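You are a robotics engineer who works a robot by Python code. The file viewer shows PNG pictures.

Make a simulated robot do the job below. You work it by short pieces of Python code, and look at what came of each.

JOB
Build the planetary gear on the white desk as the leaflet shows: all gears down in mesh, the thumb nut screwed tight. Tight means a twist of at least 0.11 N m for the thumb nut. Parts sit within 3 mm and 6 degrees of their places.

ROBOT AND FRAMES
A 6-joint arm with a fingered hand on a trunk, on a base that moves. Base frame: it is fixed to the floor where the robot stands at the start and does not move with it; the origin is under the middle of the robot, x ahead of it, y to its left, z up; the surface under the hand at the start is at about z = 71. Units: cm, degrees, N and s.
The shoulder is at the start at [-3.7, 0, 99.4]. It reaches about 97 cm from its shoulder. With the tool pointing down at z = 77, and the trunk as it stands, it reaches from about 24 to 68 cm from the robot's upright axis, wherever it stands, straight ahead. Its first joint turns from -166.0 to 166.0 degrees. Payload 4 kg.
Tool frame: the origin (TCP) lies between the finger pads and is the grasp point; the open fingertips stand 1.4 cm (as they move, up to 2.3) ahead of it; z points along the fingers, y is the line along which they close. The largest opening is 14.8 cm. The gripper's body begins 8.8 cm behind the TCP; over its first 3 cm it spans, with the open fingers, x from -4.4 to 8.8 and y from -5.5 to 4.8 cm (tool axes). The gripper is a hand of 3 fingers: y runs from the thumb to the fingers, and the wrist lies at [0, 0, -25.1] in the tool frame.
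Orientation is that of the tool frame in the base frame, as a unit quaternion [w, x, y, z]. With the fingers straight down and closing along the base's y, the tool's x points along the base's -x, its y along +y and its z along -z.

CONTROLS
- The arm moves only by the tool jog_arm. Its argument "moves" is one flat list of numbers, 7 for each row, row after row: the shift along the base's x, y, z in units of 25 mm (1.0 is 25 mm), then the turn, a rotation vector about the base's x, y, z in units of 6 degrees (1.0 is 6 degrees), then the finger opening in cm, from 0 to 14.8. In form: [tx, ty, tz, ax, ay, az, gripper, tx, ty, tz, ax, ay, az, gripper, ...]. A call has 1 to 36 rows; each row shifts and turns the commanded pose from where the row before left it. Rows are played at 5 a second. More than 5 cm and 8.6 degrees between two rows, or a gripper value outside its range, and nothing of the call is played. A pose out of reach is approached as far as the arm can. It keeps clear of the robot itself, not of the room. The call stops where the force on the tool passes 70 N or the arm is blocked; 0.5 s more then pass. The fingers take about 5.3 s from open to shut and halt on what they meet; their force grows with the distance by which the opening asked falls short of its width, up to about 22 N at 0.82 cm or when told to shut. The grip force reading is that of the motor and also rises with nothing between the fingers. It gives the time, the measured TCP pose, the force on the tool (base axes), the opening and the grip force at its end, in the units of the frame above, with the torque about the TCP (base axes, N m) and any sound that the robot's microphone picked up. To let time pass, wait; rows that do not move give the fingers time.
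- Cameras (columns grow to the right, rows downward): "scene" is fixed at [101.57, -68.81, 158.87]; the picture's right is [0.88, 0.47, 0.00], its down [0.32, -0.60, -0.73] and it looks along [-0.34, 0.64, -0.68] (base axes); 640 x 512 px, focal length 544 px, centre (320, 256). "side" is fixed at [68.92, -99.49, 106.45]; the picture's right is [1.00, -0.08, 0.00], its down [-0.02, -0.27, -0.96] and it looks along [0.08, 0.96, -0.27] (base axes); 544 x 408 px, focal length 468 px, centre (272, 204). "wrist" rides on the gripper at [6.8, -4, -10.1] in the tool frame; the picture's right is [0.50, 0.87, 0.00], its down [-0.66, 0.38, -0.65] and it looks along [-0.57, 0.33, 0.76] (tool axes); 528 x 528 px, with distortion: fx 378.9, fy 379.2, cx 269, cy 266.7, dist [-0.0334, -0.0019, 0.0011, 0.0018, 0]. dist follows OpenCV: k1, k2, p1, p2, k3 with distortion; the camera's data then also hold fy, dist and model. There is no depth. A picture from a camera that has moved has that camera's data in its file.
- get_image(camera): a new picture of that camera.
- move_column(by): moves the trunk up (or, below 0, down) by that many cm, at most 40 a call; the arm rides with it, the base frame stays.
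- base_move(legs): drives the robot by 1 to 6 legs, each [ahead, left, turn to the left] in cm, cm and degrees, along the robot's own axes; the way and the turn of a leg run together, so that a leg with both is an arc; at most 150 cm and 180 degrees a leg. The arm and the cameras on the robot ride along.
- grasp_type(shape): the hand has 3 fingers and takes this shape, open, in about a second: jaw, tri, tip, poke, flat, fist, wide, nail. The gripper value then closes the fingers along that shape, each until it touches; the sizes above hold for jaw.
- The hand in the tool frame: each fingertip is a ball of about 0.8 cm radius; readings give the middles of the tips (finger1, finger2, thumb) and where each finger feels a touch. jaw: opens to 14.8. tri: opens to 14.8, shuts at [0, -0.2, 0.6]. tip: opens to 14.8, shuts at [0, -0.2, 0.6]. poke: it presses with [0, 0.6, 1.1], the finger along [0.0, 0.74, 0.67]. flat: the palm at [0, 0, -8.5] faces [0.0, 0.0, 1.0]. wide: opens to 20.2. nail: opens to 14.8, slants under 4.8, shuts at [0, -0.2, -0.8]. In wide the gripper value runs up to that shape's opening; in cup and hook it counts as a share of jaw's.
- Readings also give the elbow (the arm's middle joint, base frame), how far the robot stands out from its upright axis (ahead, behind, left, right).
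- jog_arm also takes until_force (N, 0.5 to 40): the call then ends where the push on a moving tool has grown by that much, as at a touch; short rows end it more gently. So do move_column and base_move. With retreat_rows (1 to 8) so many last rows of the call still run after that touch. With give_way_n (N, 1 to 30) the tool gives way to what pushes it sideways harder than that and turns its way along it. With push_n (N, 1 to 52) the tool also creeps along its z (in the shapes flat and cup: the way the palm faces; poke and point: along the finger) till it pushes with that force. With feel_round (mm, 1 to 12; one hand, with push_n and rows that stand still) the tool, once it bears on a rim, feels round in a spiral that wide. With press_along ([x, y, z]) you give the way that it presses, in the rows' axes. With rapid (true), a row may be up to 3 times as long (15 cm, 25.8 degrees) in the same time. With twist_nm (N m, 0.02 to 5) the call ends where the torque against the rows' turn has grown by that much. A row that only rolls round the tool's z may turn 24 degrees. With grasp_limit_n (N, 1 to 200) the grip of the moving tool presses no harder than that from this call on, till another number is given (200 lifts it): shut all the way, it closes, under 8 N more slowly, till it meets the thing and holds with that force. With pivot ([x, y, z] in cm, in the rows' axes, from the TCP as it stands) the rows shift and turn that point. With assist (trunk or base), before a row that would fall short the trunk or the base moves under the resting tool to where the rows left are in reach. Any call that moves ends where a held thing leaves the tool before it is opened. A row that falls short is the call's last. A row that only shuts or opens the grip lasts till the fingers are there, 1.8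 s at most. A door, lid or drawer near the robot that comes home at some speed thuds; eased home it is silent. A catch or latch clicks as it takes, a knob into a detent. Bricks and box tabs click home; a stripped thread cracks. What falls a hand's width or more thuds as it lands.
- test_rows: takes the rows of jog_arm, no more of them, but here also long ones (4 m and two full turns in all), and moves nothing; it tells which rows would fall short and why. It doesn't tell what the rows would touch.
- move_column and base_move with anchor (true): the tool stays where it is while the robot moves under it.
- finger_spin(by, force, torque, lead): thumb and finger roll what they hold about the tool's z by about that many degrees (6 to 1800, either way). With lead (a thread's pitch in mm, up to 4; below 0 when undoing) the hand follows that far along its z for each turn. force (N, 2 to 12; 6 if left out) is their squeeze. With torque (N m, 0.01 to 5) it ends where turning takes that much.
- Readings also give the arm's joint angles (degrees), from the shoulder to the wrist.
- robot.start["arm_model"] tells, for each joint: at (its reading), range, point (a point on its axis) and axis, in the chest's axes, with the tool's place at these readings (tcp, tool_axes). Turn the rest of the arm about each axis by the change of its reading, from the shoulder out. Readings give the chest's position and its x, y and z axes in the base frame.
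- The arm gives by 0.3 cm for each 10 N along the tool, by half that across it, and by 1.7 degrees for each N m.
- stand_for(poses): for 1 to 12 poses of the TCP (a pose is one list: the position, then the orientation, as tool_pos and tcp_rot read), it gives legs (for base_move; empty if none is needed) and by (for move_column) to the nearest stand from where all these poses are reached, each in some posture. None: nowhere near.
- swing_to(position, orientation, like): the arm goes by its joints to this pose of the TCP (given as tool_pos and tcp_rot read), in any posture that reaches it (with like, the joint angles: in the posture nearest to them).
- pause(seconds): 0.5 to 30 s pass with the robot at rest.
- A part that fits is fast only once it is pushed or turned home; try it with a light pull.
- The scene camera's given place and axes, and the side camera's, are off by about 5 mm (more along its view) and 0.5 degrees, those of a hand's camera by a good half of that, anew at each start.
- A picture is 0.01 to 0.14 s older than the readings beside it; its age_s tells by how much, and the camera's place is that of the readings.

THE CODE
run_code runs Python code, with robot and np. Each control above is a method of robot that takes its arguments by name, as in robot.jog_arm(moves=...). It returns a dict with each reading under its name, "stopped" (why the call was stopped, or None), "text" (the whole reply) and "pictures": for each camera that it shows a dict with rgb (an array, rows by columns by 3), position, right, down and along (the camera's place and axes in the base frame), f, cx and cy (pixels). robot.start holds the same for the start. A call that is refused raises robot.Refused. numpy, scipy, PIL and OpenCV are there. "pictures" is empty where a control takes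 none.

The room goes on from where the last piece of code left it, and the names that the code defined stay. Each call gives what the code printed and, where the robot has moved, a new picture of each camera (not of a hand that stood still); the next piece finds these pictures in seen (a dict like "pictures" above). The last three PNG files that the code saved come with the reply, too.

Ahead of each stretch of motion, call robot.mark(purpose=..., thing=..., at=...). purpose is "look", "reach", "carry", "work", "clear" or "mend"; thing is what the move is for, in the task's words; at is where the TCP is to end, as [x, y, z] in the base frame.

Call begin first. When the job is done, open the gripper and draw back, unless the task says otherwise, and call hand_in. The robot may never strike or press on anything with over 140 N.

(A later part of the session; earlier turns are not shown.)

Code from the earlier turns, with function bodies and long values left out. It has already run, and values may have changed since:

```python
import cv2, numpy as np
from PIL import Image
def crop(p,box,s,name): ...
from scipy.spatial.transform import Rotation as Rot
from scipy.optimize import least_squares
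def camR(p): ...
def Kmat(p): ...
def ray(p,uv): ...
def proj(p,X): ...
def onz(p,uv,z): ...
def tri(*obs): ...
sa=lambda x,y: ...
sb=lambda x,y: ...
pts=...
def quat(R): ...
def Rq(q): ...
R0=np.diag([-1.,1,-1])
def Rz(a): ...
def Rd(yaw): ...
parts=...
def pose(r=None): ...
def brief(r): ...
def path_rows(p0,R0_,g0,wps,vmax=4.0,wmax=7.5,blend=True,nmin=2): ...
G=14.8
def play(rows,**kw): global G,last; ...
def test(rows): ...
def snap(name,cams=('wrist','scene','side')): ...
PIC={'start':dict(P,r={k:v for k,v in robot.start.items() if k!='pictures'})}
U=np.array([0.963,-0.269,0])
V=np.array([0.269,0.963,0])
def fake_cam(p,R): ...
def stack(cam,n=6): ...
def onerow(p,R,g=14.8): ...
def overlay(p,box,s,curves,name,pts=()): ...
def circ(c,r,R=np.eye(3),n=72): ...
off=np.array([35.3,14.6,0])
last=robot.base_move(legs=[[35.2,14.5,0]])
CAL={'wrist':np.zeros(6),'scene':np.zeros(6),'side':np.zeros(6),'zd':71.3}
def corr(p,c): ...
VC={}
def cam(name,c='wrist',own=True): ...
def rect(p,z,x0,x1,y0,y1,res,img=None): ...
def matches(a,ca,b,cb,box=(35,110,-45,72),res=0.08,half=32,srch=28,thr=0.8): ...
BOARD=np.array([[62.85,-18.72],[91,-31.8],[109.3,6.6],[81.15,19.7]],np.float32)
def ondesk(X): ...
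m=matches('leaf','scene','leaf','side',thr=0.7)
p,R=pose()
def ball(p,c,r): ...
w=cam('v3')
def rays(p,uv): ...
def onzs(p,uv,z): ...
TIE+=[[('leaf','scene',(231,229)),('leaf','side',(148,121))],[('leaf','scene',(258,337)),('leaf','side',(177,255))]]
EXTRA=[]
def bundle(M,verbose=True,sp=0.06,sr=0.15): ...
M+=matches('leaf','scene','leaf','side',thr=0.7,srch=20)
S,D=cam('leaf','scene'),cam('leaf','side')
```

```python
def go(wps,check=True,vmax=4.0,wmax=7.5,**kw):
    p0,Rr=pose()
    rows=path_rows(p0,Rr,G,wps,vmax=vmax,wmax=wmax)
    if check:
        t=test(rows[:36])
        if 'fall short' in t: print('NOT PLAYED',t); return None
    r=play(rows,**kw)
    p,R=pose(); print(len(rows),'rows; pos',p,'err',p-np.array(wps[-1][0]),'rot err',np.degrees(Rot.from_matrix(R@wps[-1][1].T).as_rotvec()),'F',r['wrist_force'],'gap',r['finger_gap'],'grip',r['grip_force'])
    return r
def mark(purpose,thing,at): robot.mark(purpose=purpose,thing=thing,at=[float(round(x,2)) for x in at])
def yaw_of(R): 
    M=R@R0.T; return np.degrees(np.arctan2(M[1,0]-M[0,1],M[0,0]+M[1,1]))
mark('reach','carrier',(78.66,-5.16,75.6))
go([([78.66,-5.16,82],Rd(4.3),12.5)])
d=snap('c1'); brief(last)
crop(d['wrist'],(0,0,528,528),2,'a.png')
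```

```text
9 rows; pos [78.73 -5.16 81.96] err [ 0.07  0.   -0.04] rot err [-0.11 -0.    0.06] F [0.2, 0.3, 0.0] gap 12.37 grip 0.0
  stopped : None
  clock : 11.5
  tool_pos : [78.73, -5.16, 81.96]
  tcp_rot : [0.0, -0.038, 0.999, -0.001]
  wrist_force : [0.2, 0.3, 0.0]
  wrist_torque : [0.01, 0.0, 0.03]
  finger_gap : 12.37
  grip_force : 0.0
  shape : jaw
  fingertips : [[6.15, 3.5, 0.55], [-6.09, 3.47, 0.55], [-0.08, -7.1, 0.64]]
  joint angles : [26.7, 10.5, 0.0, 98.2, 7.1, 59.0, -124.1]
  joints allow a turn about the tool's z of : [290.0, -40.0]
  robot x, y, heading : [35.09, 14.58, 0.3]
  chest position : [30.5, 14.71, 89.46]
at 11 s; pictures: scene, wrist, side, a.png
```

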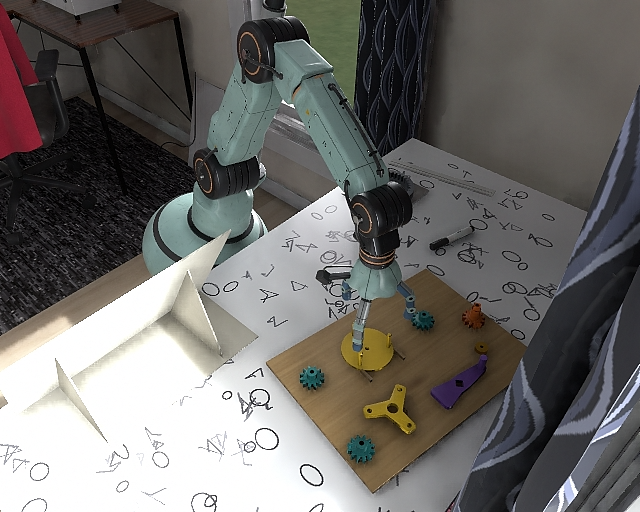

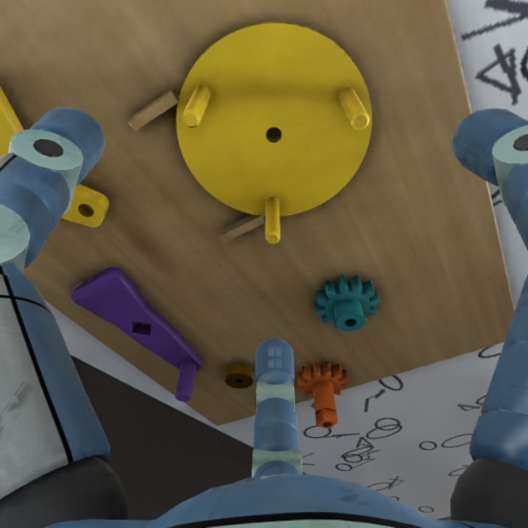

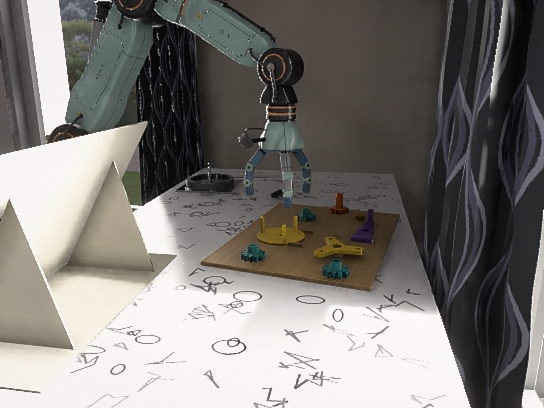

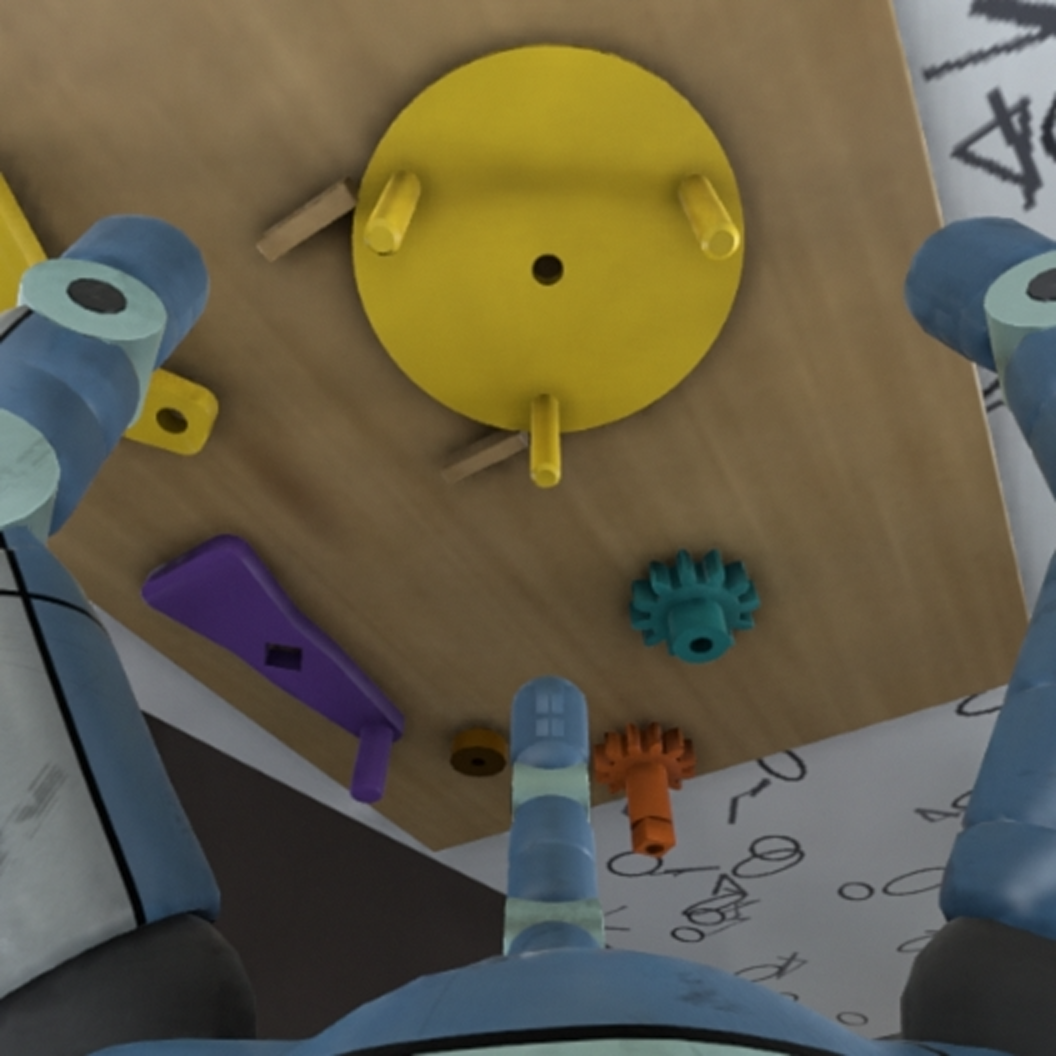

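```python
h=lambda x,y,s=2,o=(0,0):(o[0]+(x+.5)/s-.5,o[1]+(y+.5)/s-.5)
M+=matches('c1','wrist','leaf','scene',srch=10)+matches('c1','wrist','v3','wrist',srch=10)+matches('c1','wrist','v1','wrist',srch=10)
wp={'carrier':(547.5,268.5),'pinA':(719,240),'pinB':(545,473),'pinC':(383,236),'pl2':(701,644.5),'nut':(478.5,761),'sun':(654,849),'crankhole':(283.5,656.5)}
keys=list(pts)
for k,uv in wp.items(): TIE[keys.index(k)].append(('c1','wrist',h(*uv)))
bundle(M)
S,D,W=cam('leaf','scene'),cam('leaf','side'),cam('c1')
X={}
for k,uv in wp.items():
    X[k],e=tri((S,sa(*pts[k][0])),(D,sb(*pts[k][1])),*[(W,h(*uv))]*4); print(k,X[k],e[:3])
for k in('pinA','pinB','pinC'):
    v=X[k]-X['carrier']; print(k,np.hypot(*v[:2]),np.degrees(np.arctan2(v[1],v[0])))
c=X['carrier']
overlay(W,(160,10,390,260),5,[circ(c,4.9),circ(c,0.4)]+[circ(X[k],0.35) for k in('pinA','pinB','pinC')]+[circ([*X[k][:2],c[2]],0.35) for k in('pinA','pinB','pinC')],'a.png')
crop(d['side'],(220,100,340,260),7,'b.png')
```

```text
start wrist leaf scene 65 med px 0.05
v1 wrist leaf scene 79 med px 0.06
v2 wrist leaf scene 69 med px 0.05
v3 wrist leaf scene 49 med px 0.06
start wrist v1 wrist 68 med px 0.05
v2 wrist v1 wrist 77 med px 0.06
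v3 wrist v1 wrist 36 med px 0.07
v3 wrist v2 wrist 31 med px 0.07
leaf scene leaf side 40 med px 0.08
c1 wrist leaf scene 7 med px 0.09
c1 wrist v3 wrist 8 med px 0.17
c1 wrist v1 wrist 8 med px 0.11
{'wrist': array([ 0.05, -0.18,  0.09,  0.01,  0.05, -0.07]), 'scene': array([-0.46, -0.31, -0.39, -0.15, -0.22,  0.25]), 'side': array([ 0.19, -0.07, -0.25,  0.11,  0.4 ,  0.07]), 'zd': np.float64(70.8389716976352)}
sd [0.08 0.1  0.09 0.22 0.21 0.22 0.05 0.11 0.06 0.27 0.23 0.3  0.05 0.1  0.1  0.25 0.23 0.32 0.22]
c1 [ 0.04 -0.01  0.02 -0.02 -0.02 -0.01]
start [ 0.08  0.02 -0.01 -0.    0.06 -0.02]
v1 [-0.14 -0.12 -0.01 -0.07  0.01  0.01]
v2 [ 0.04  0.06  0.04  0.06 -0.04  0.  ]
v3 [-0.01 -0.02 -0.01  0.03  0.   -0.  ]
carrier [78.6  -5.08 72.25] [array([0.1, 0. ]), array([-0., -0.]), array([ 0. , -0.1])]
pinA [74.84 -3.28 75.97] [array([-0.3, -0.1]), array([0.2, 0.1]), array([0.1, 0.2])]
pinB [82.05 -2.77 75.88] [array([-0.3,  0.3]), array([0., 0.]), array([0.1, 0.3])]
pinC [78.9  -9.24 75.78] [array([-0.1, -0.7]), array([0.3, 0.4]), array([-0.3, -0.1])]
pl2 [85.96  6.71 74.4 ] [array([0.1, 0.1]), array([-0.2,  0. ]), array([-0.1,  0.1])]
nut [98.66  5.13 73.03] [array([ 0.2, -0.2]), array([-0.2,  0.2]), array([-0.1, -0. ])]
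sun [95.11 11.96 76.68] [array([-0.2, -0.1]), array([0.2, 0.2]), array([0. , 0.1])]
crankhole [97.27 -4.86 72.68] [array([0.1, 0. ]), array([-0.1,  0.1]), array([-0. ,  0.1])]
pinA 4.166727707713955 154.48075605765774
pinB 4.1455515815489195 33.85445114982505
pinC 4.170892770418229 -85.91719471389837
at 11 s; pictures: a.png, b.png
```

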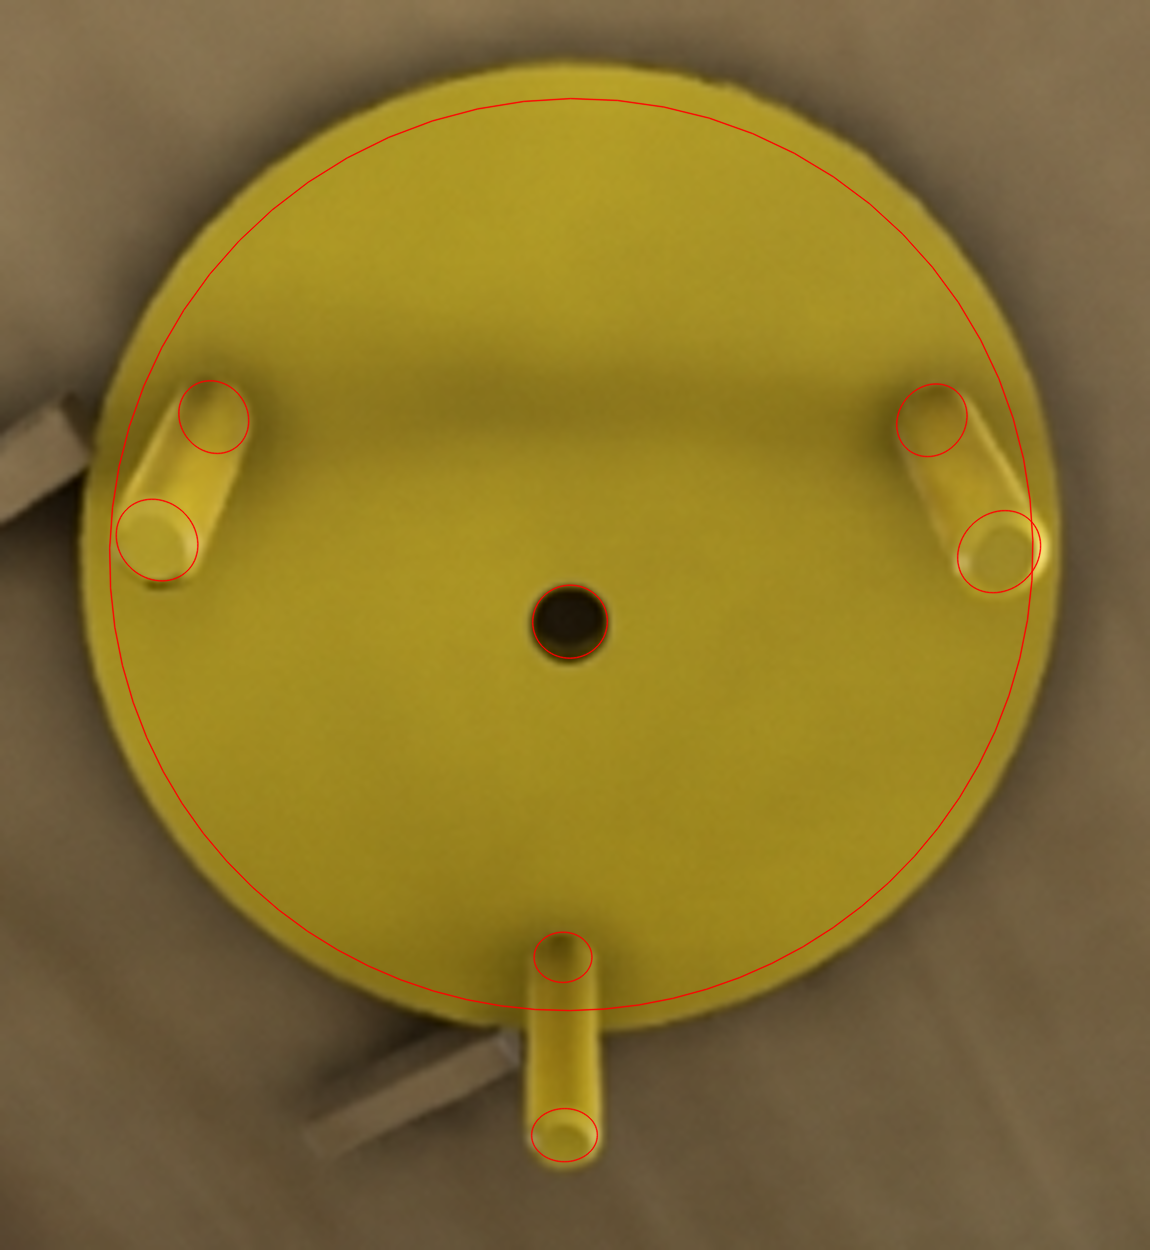

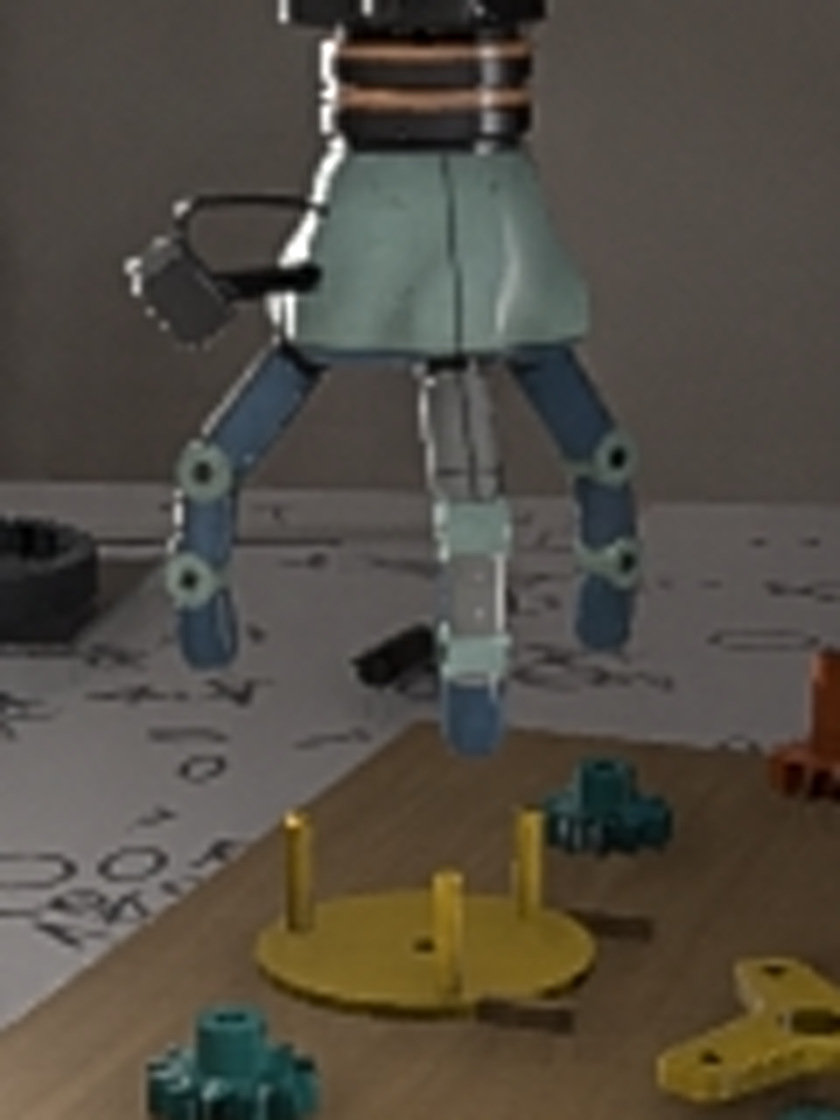

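```python
S,D=cam('leaf','scene'),cam('leaf','side')
Ws=cam('start')
sh=lambda x,y:h(x,y,8,(330,140)); wh=lambda x,y:h(x,y,6,(350,320))
print('shaft top',*tri((S,sh(457,250)),(D,sb(196,66)),(Ws,wh(617,629))))
print('shaft base',*tri((S,sh(446,400)),(Ws,wh(531,400))))
c1_,e=tri((S,sh(92,425)),(Ws,wh(665,105)),(D,sb(33,203)));print(c1_,e)
c2_,e=tri((S,sh(499,636)),(Ws,wh(91,379)),(D,sb(305,211)));print(c2_,e)
c3_,e=tri((S,sh(794,402)),(D,sb(365,149)));print(c3_,e)
HC=np.array([61.3,46.1])
cv=[circ([*HC,74.0],7.4),circ([*HC,74.0],6.0),circ([*HC,71.3],7.4),circ([*HC,72],.4),circ([*HC,78.5],.3)]
ims=[]
for n in('start','v1','v2'):
    W=cam(n);u=proj(W,[*HC,73])[0].astype(int); ims.append(overlay(W,(u[0]-70,u[1]-55,u[0]+70,u[1]+55),6,cv,None))
u=proj(S,[*HC,73])[0].astype(int); ims.append(overlay(S,(u[0]-42,u[1]-33,u[0]+42,u[1]+33),10,cv,None))
Image.fromarray(np.vstack([np.hstack(ims[:2]),np.hstack(ims[2:])])).save('a.png')
overlay(D,(170,155,250,200),14,cv,'b.png');
```

```text
shaft top [61.34 46.   78.51] [array([-0.1, -0.9]), array([0.2, 0.1]), array([-1., -1.])]
shaft base [61.43 46.23 72.07] [array([-0.,  0.]), array([0.1, 0.1])]
[51.23 40.22 71.43] [array([0.5, 0.3]), array([-0.2,  0.3]), array([-0.7, -0.1])]
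[67.65 36.05 71.39] [array([0.5, 0.2]), array([-0.2,  1.3]), array([-0.9,  0.5])]
[71.81 52.13 71.62] [array([0.2, 0.1]), array([-0.2, -0.1])]
at 11 s; pictures: a.png, b.png
```

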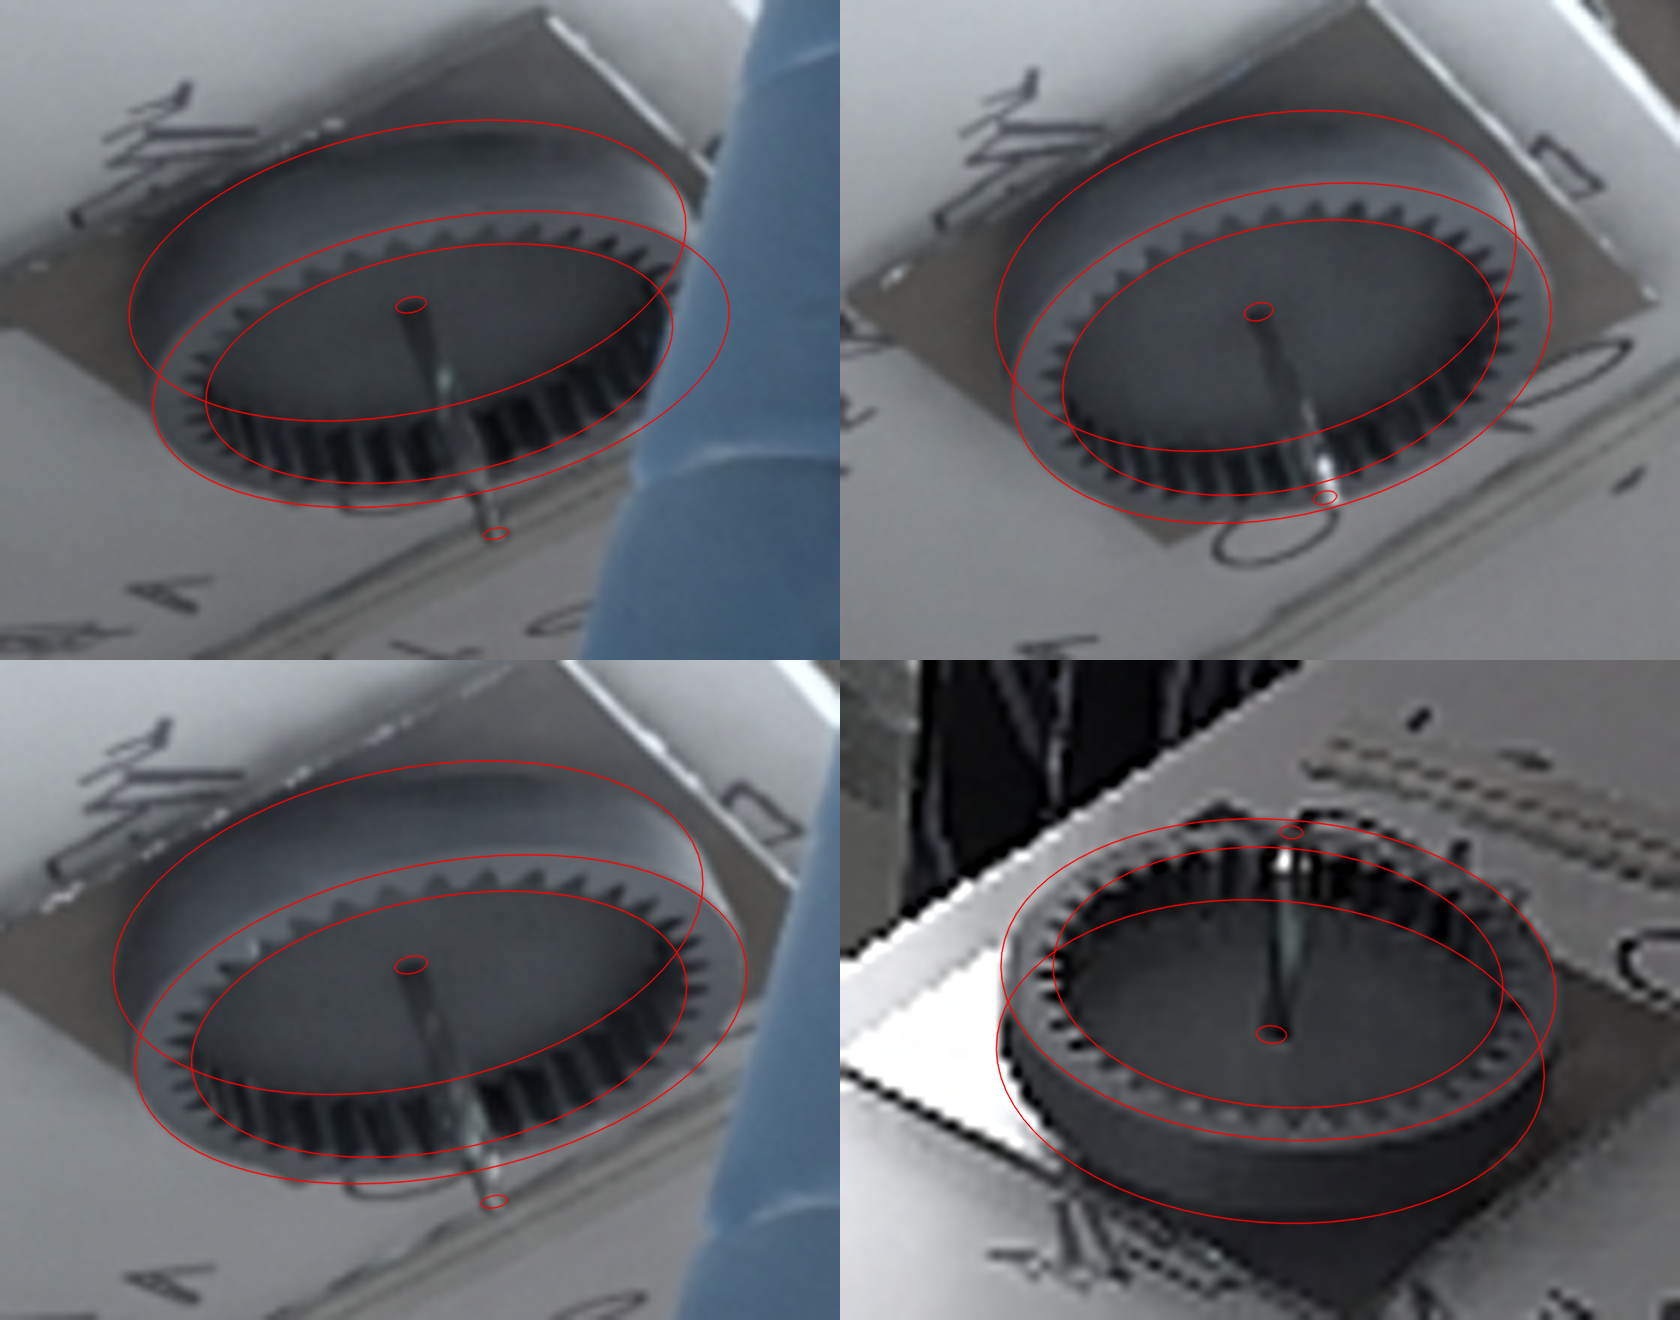

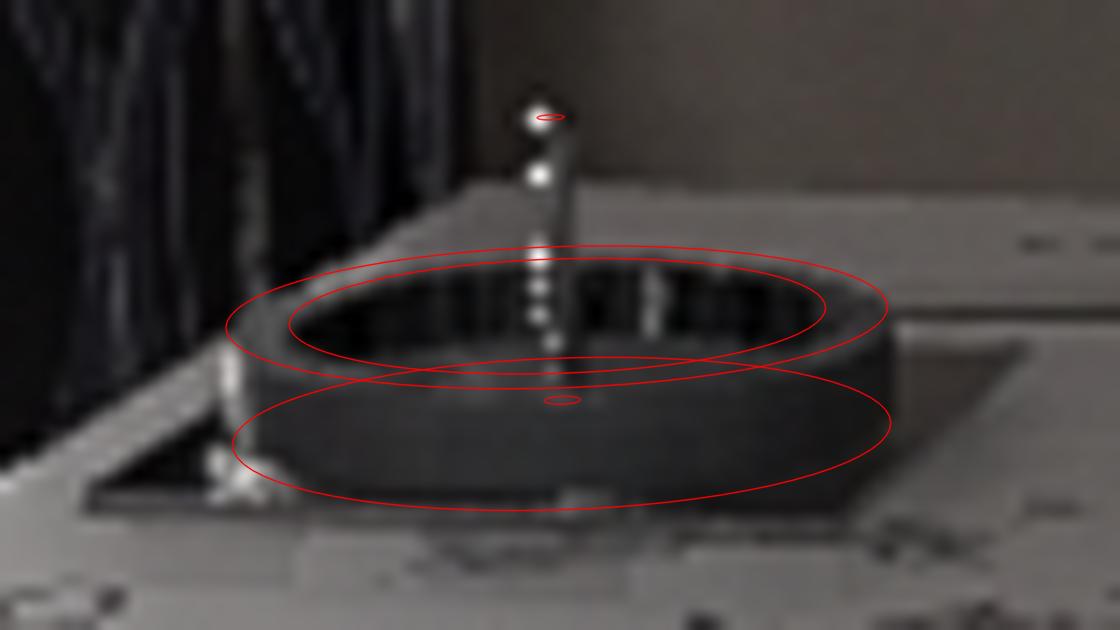

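```python
def grip(g,n=1,**kw):
    r=play([[0,0,0,0,0,0,g]]*n,**kw); return r
mark('reach','carrier',(78.6,-5.08,75.5))
go([([78.6,-5.08,75.5],Rd(4.15),10.4)],vmax=2.5)
snap('c2')
r=grip(8.0,2,grasp_limit_n=10); print(r['text'])
d=snap('c3')
Image.fromarray(np.hstack([PIC['c2']['wrist']['rgb'],PIC['c3']['wrist']['rgb']])).resize((1584,792),Image.BICUBIC).save('a.png')
crop(d['side'],(220,140,340,260),7,'b.png')
```

```text
5 rows; pos [78.46 -5.1  75.63] err [-0.14 -0.02  0.13] rot err [-0.23 -0.01  0.21] F [-0.1, 0.4, 0.0] gap 9.95 grip 0.0
clock: 14.3
tool_pos: [78.5, -5.08, 75.65]
tcp_rot: [0.001, -0.038, 0.999, -0.002]
wrist_force: [-0.3, -0.2, 0.0]
mean force: [-0.3, 0.06, 0.03]
wrist_torque: [0.01, -0.02, 0.01]
finger_gap: 7.99
grip_force: 0.0
shape: jaw
fingertips: [[4.08, 2.35, 0.6], [-4.1, 2.43, 0.62], [0.0, -4.77, 0.58]]
joint angles: [25.9, 14.8, 0.0, 103.0, 7.7, 49.8, -124.6]
elbow: [53.19, 9.5, 120.06]
joints allow a turn about the tool's z of: [290.0, -40.0]
trunk travel left (down, up): [-4.3, 27.4]
robot x, y, heading: [35.09, 14.58, 0.3]
stands out: [50.2, 31.3, 33.5, 28.0]
chest position: [30.51, 14.7, 89.46]
chest axes: [[0.9712, 0.0, -0.2384], [0.0, 1.0, 0.0], [0.2384, 0.0, 0.9712]]
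at 14 s; pictures: scene, wrist, side, a.png, b.png
```

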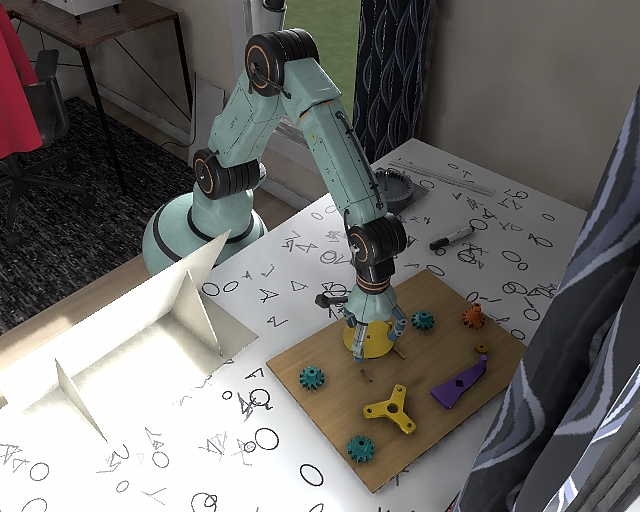

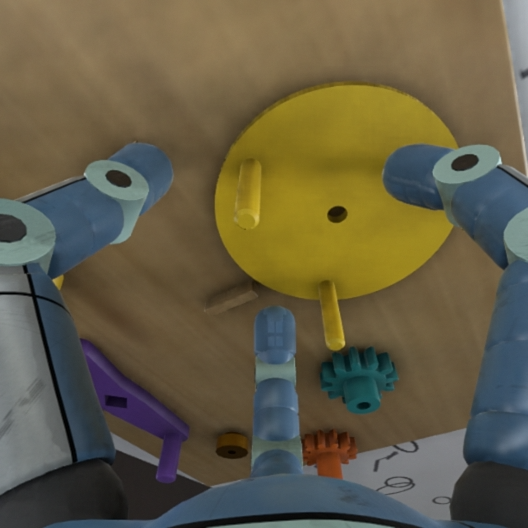

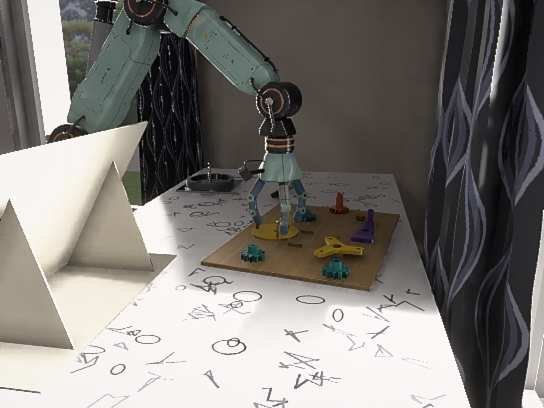

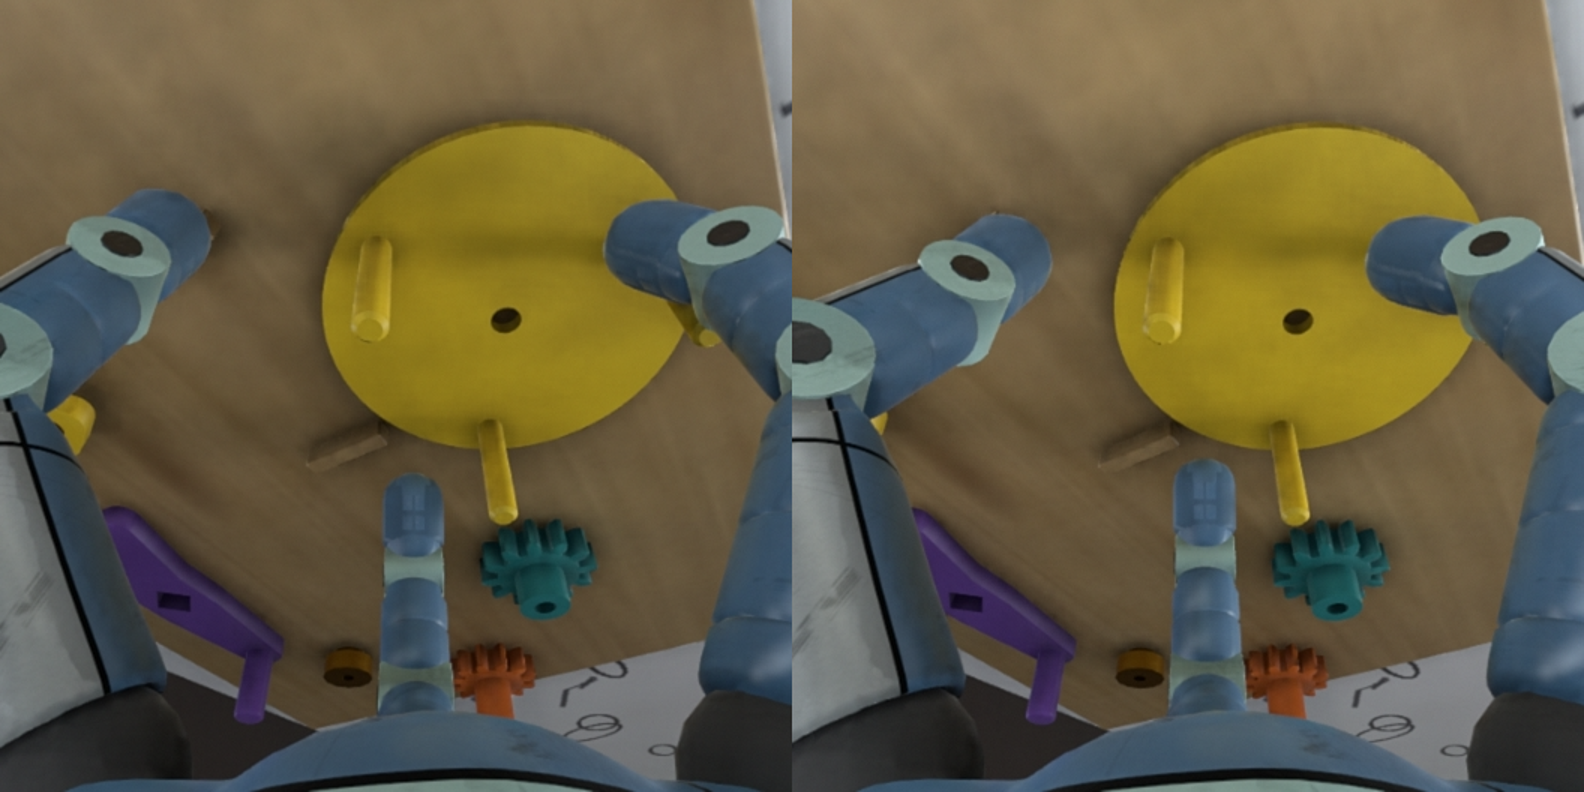

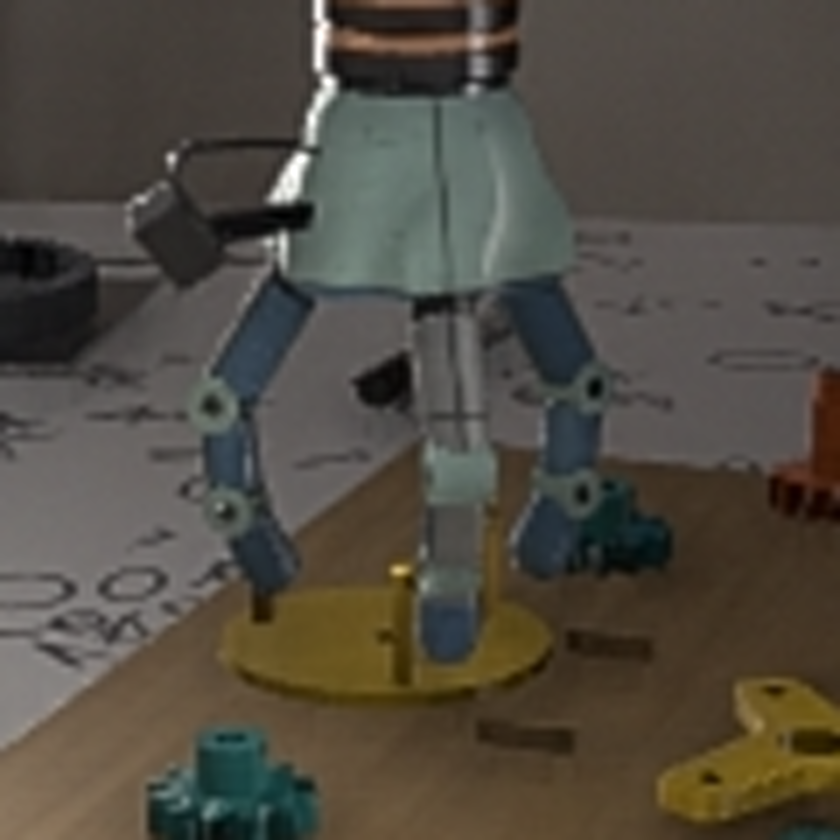

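```python
print(PIC['c2']['r']['text'])
for n in('c1','c2','c3'): print(n,PIC[n]['wrist']['position'],PIC[n]['wrist']['age_s'])
ims=[cv2.resize(PIC[n]['side']['rgb'][170:260,235:325],None,fx=6,fy=6,interpolation=cv2.INTER_CUBIC) for n in('c1','c2','c3')]
ims2=[cv2.resize(PIC[n]['scene']['rgb'][300:390,325:415],None,fx=6,fy=6,interpolation=cv2.INTER_CUBIC) for n in('c1','c2','c3')]
Image.fromarray(np.vstack([np.hstack(ims),np.hstack(ims2)])).save('a.png')
W=cam('c3'); cc=onz(W,(337,213.7),72.25); print(cc, onz(W,(247,218),75.9), onz(W,(335,342),75.9))
overlay(cam('c2'),(0,0,528,528),2,[circ(cc,5.2),(circ(X['carrier'],5.2),(0,255,0))]+[(circ(X[k],0.39),(0,255,0)) for k in('pinA','pinB','pinC')],'b.png');
```

```text
clock: 12.9
tool_pos: [78.46, -5.1, 75.63]
tcp_rot: [0.0, -0.038, 0.999, -0.002]
wrist_force: [-0.1, 0.4, 0.0]
wrist_torque: [0.01, -0.05, -0.03]
finger_gap: 9.95
grip_force: 0.0
shape: jaw
fingertips: [[4.7, 2.66, 0.58], [-4.68, 2.69, 0.63], [0.04, -5.83, 0.64]]
joint angles: [26.0, 14.8, 0.0, 103.1, 7.7, 49.8, -124.7]
elbow: [53.13, 9.11, 119.97]
joints allow a turn about the tool's z of: [290.0, -40.0]
trunk travel left (down, up): [-4.3, 27.4]
robot x, y, heading: [35.09, 14.58, 0.3]
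stands out: [50.3, 31.3, 33.5, 28.3]
chest position: [30.51, 14.7, 89.46]
chest axes: [[0.9712, 0.0, -0.2384], [0.0, 1.0, 0.0], [0.2384, 0.0, 0.9712]]
c1 [72.29 -9.66 92.12] 0.07
c2 [72.12 -9.65 85.66] 0.098
c3 [72.16 -9.63 85.68] 0.076
[77.72 -2.34 72.25] [77.92 -6.5  75.9 ] [81.01 -0.21 75.9 ]
at 14 s; pictures: a.png, b.png
```

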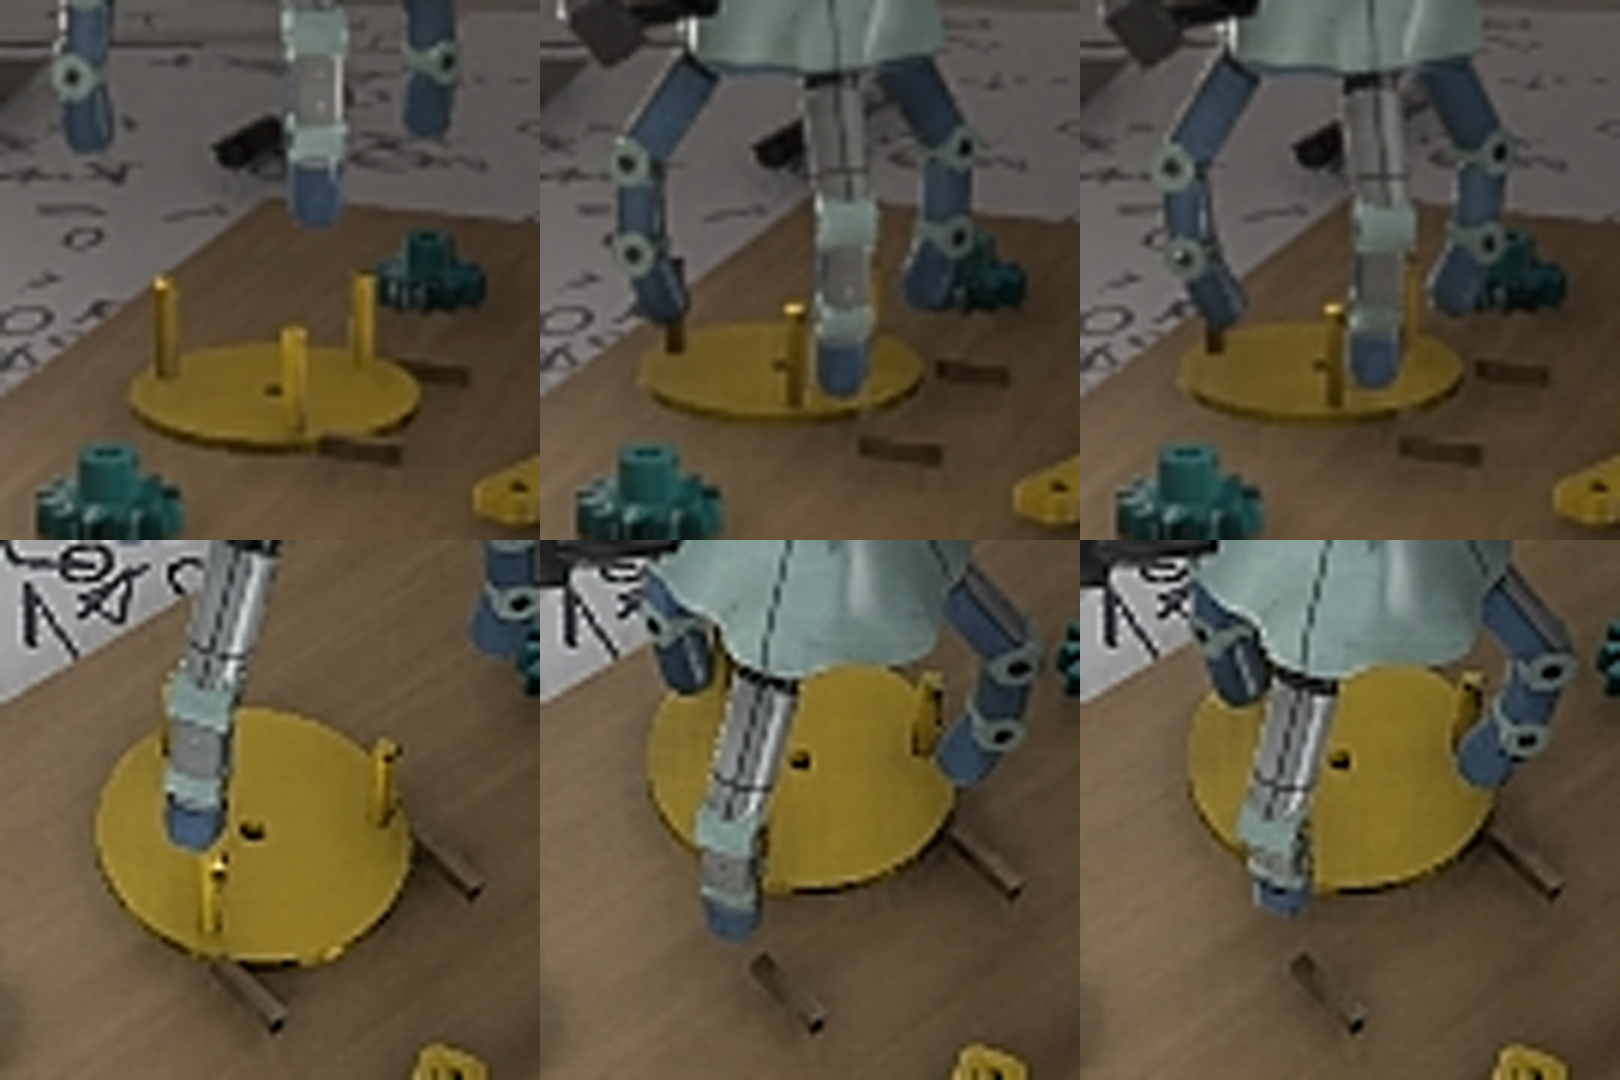

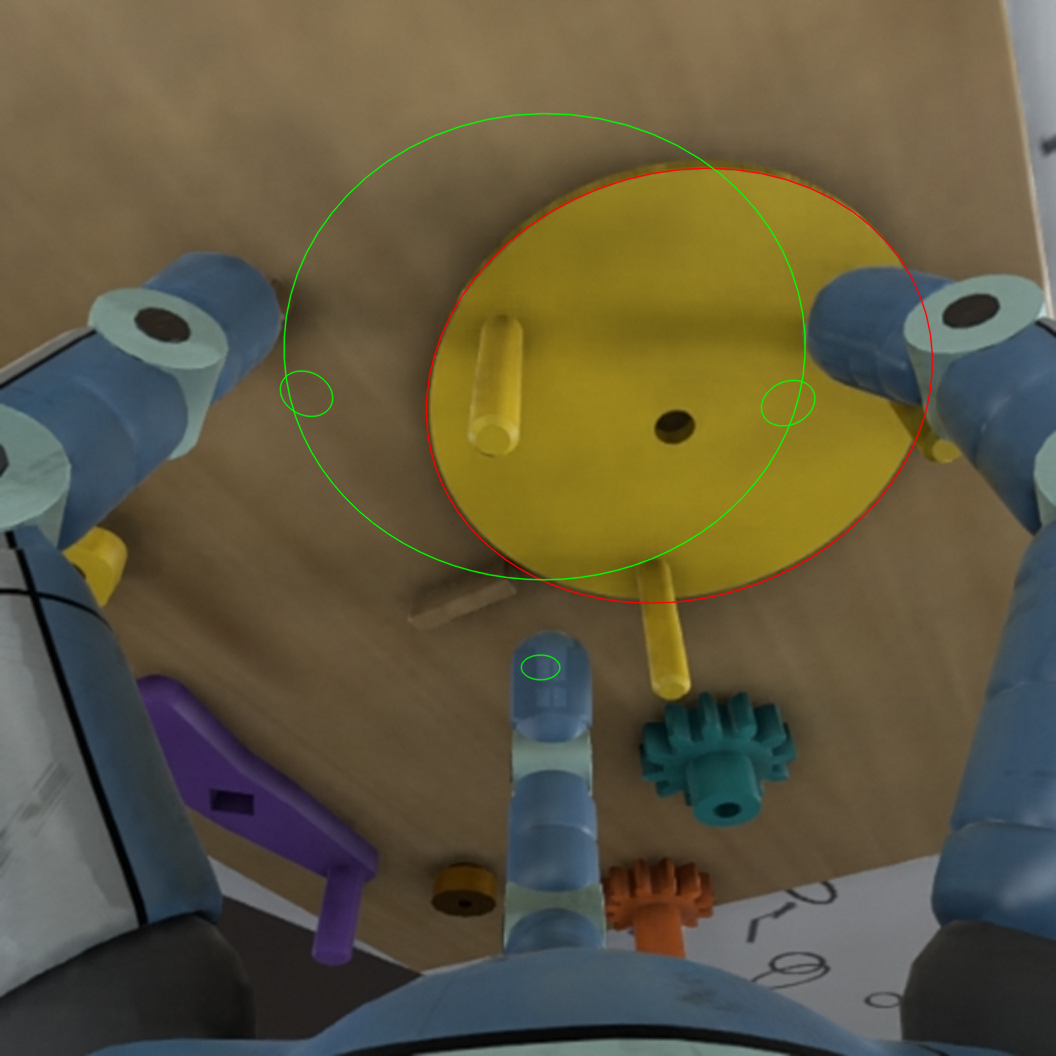

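```python
mark('mend','carrier',(77.7,-2.35,75.5))
r=grip(12.0); print(r['clock'],r['finger_gap'],r['fingertips'])
go([([77.68,-2.35,75.5],Rd(3.3),12.0)],vmax=1.5)
print(last['text'])
d=snap('c4')
W=cam('c4')
overlay(W,(0,0,528,528),2,[circ(cc,5.2)],'a.png');
```

```text
15.3 11.88 [[5.83, 3.36, 0.59], [-5.82, 3.49, 0.56], [-0.01, -6.81, 0.61]]
4 rows; pos [77.77 -2.36 75.5 ] err [ 0.09 -0.01  0.  ] rot err [ 0.11  0.23 -0.09] F [-0.4, -1.1, 0.9] gap 11.89 grip 0.1
clock: 16.4
tool_pos: [77.77, -2.36, 75.5]
tcp_rot: [-0.002, -0.028, 1.0, 0.001]
wrist_force: [-0.4, -1.1, 0.9]
wrist_torque: [0.01, -0.04, 0.01]
finger_gap: 11.89
grip_force: 0.1
shape: jaw
fingertips: [[5.83, 3.36, 0.59], [-5.82, 3.49, 0.56], [-0.01, -6.81, 0.61]]
joint angles: [23.2, 12.7, 0.0, 106.4, 7.3, 48.6, -120.8]
elbow: [52.56, 10.04, 120.67]
joints allow a turn about the tool's z of: [290.0, -50.0]
trunk travel left (down, up): [-4.3, 27.4]
robot x, y, heading: [35.09, 14.58, 0.3]
stands out: [50.0, 31.3, 33.5, 26.0]
chest position: [30.51, 14.71, 89.46]
chest axes: [[0.9712, 0.0, -0.2384], [0.0, 1.0, -0.0001], [0.2384, 0.0001, 0.9712]]
at 16 s; pictures: scene, wrist, side, a.png
```

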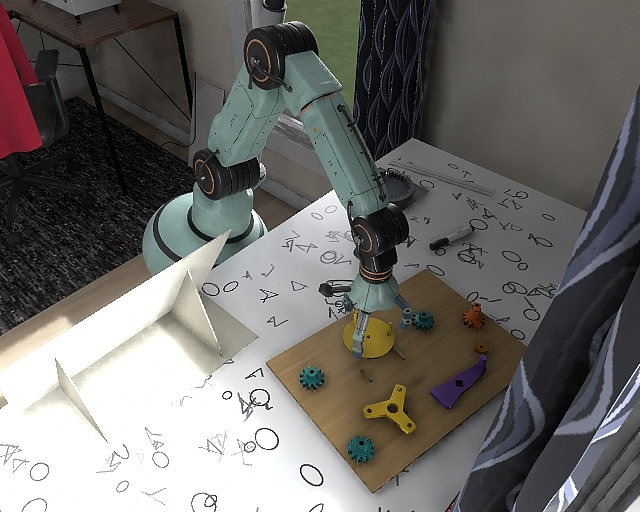

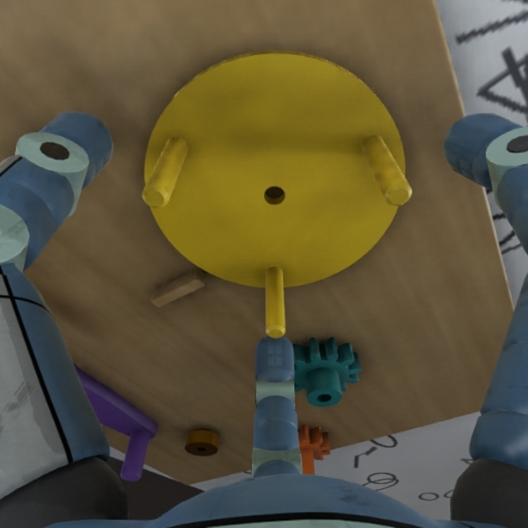

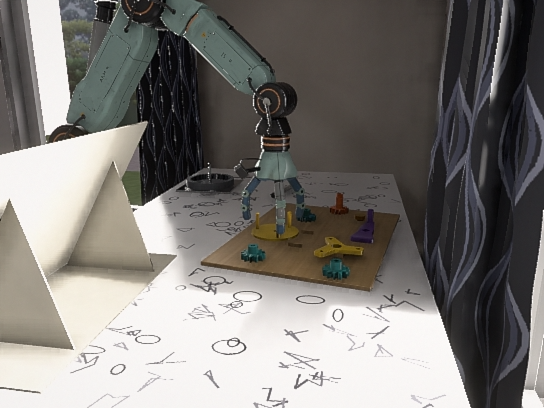

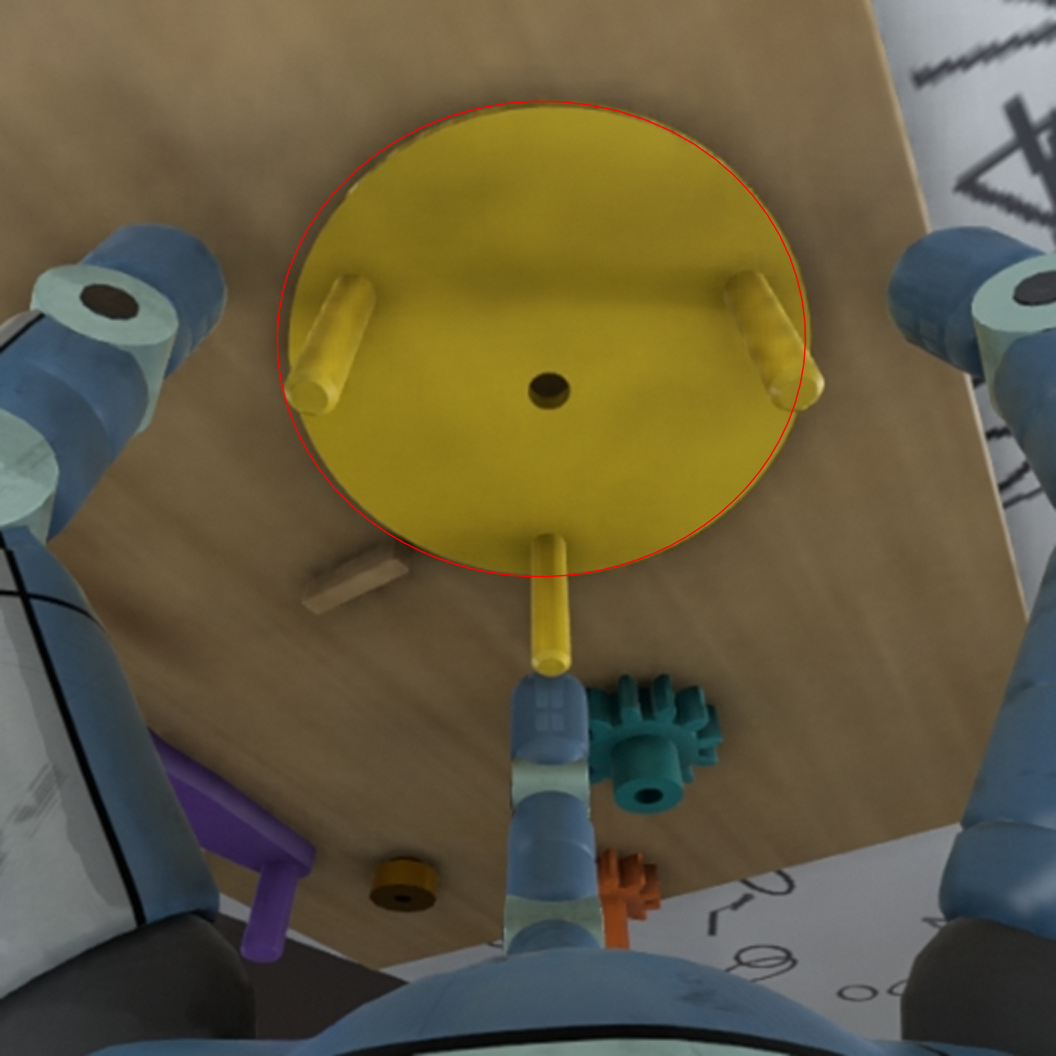

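```python
mark('reach','carrier',(77.7,-2.35,75.5))
r=grip(8.0,2,grasp_limit_n=6); print(r['text'])
d=snap('c5')
crop(d['wrist'],(0,0,528,528),2,'a.png')
```

```text
STOPPED stopped in row 2: the held thing left the tool; the commanded pose is now the measured one
clock: 18.1
tool_pos: [77.77, -2.38, 75.5]
tcp_rot: [-0.003, -0.028, 1.0, 0.002]
wrist_force: [0.0, -1.2, -0.2]
mean force: [-0.19, 0.0, -0.03]
wrist_torque: [0.02, 0.0, -0.03]
finger_gap: 7.79
grip_force: 0.1
shape: jaw
fingertips: [[4.01, 2.35, 0.62], [-3.94, 2.32, 0.56], [0.02, -4.83, 0.58]]
joint angles: [23.2, 12.8, 0.0, 106.3, 7.4, 48.7, -120.9]
elbow: [52.56, 10.04, 120.67]
joints allow a turn about the tool's z of: [290.0, -50.0]
trunk travel left (down, up): [-4.3, 27.4]
robot x, y, heading: [35.09, 14.58, 0.3]
stands out: [49.5, 31.3, 33.5, 26.0]
chest position: [30.51, 14.7, 89.46]
chest axes: [[0.9712, 0.0, -0.2384], [0.0, 1.0, 0.0], [0.2384, 0.0, 0.9712]]
stopped in row 2: the held thing left the tool; the commanded pose is now the measured one
at 18 s; pictures: scene, wrist, side, a.png
```

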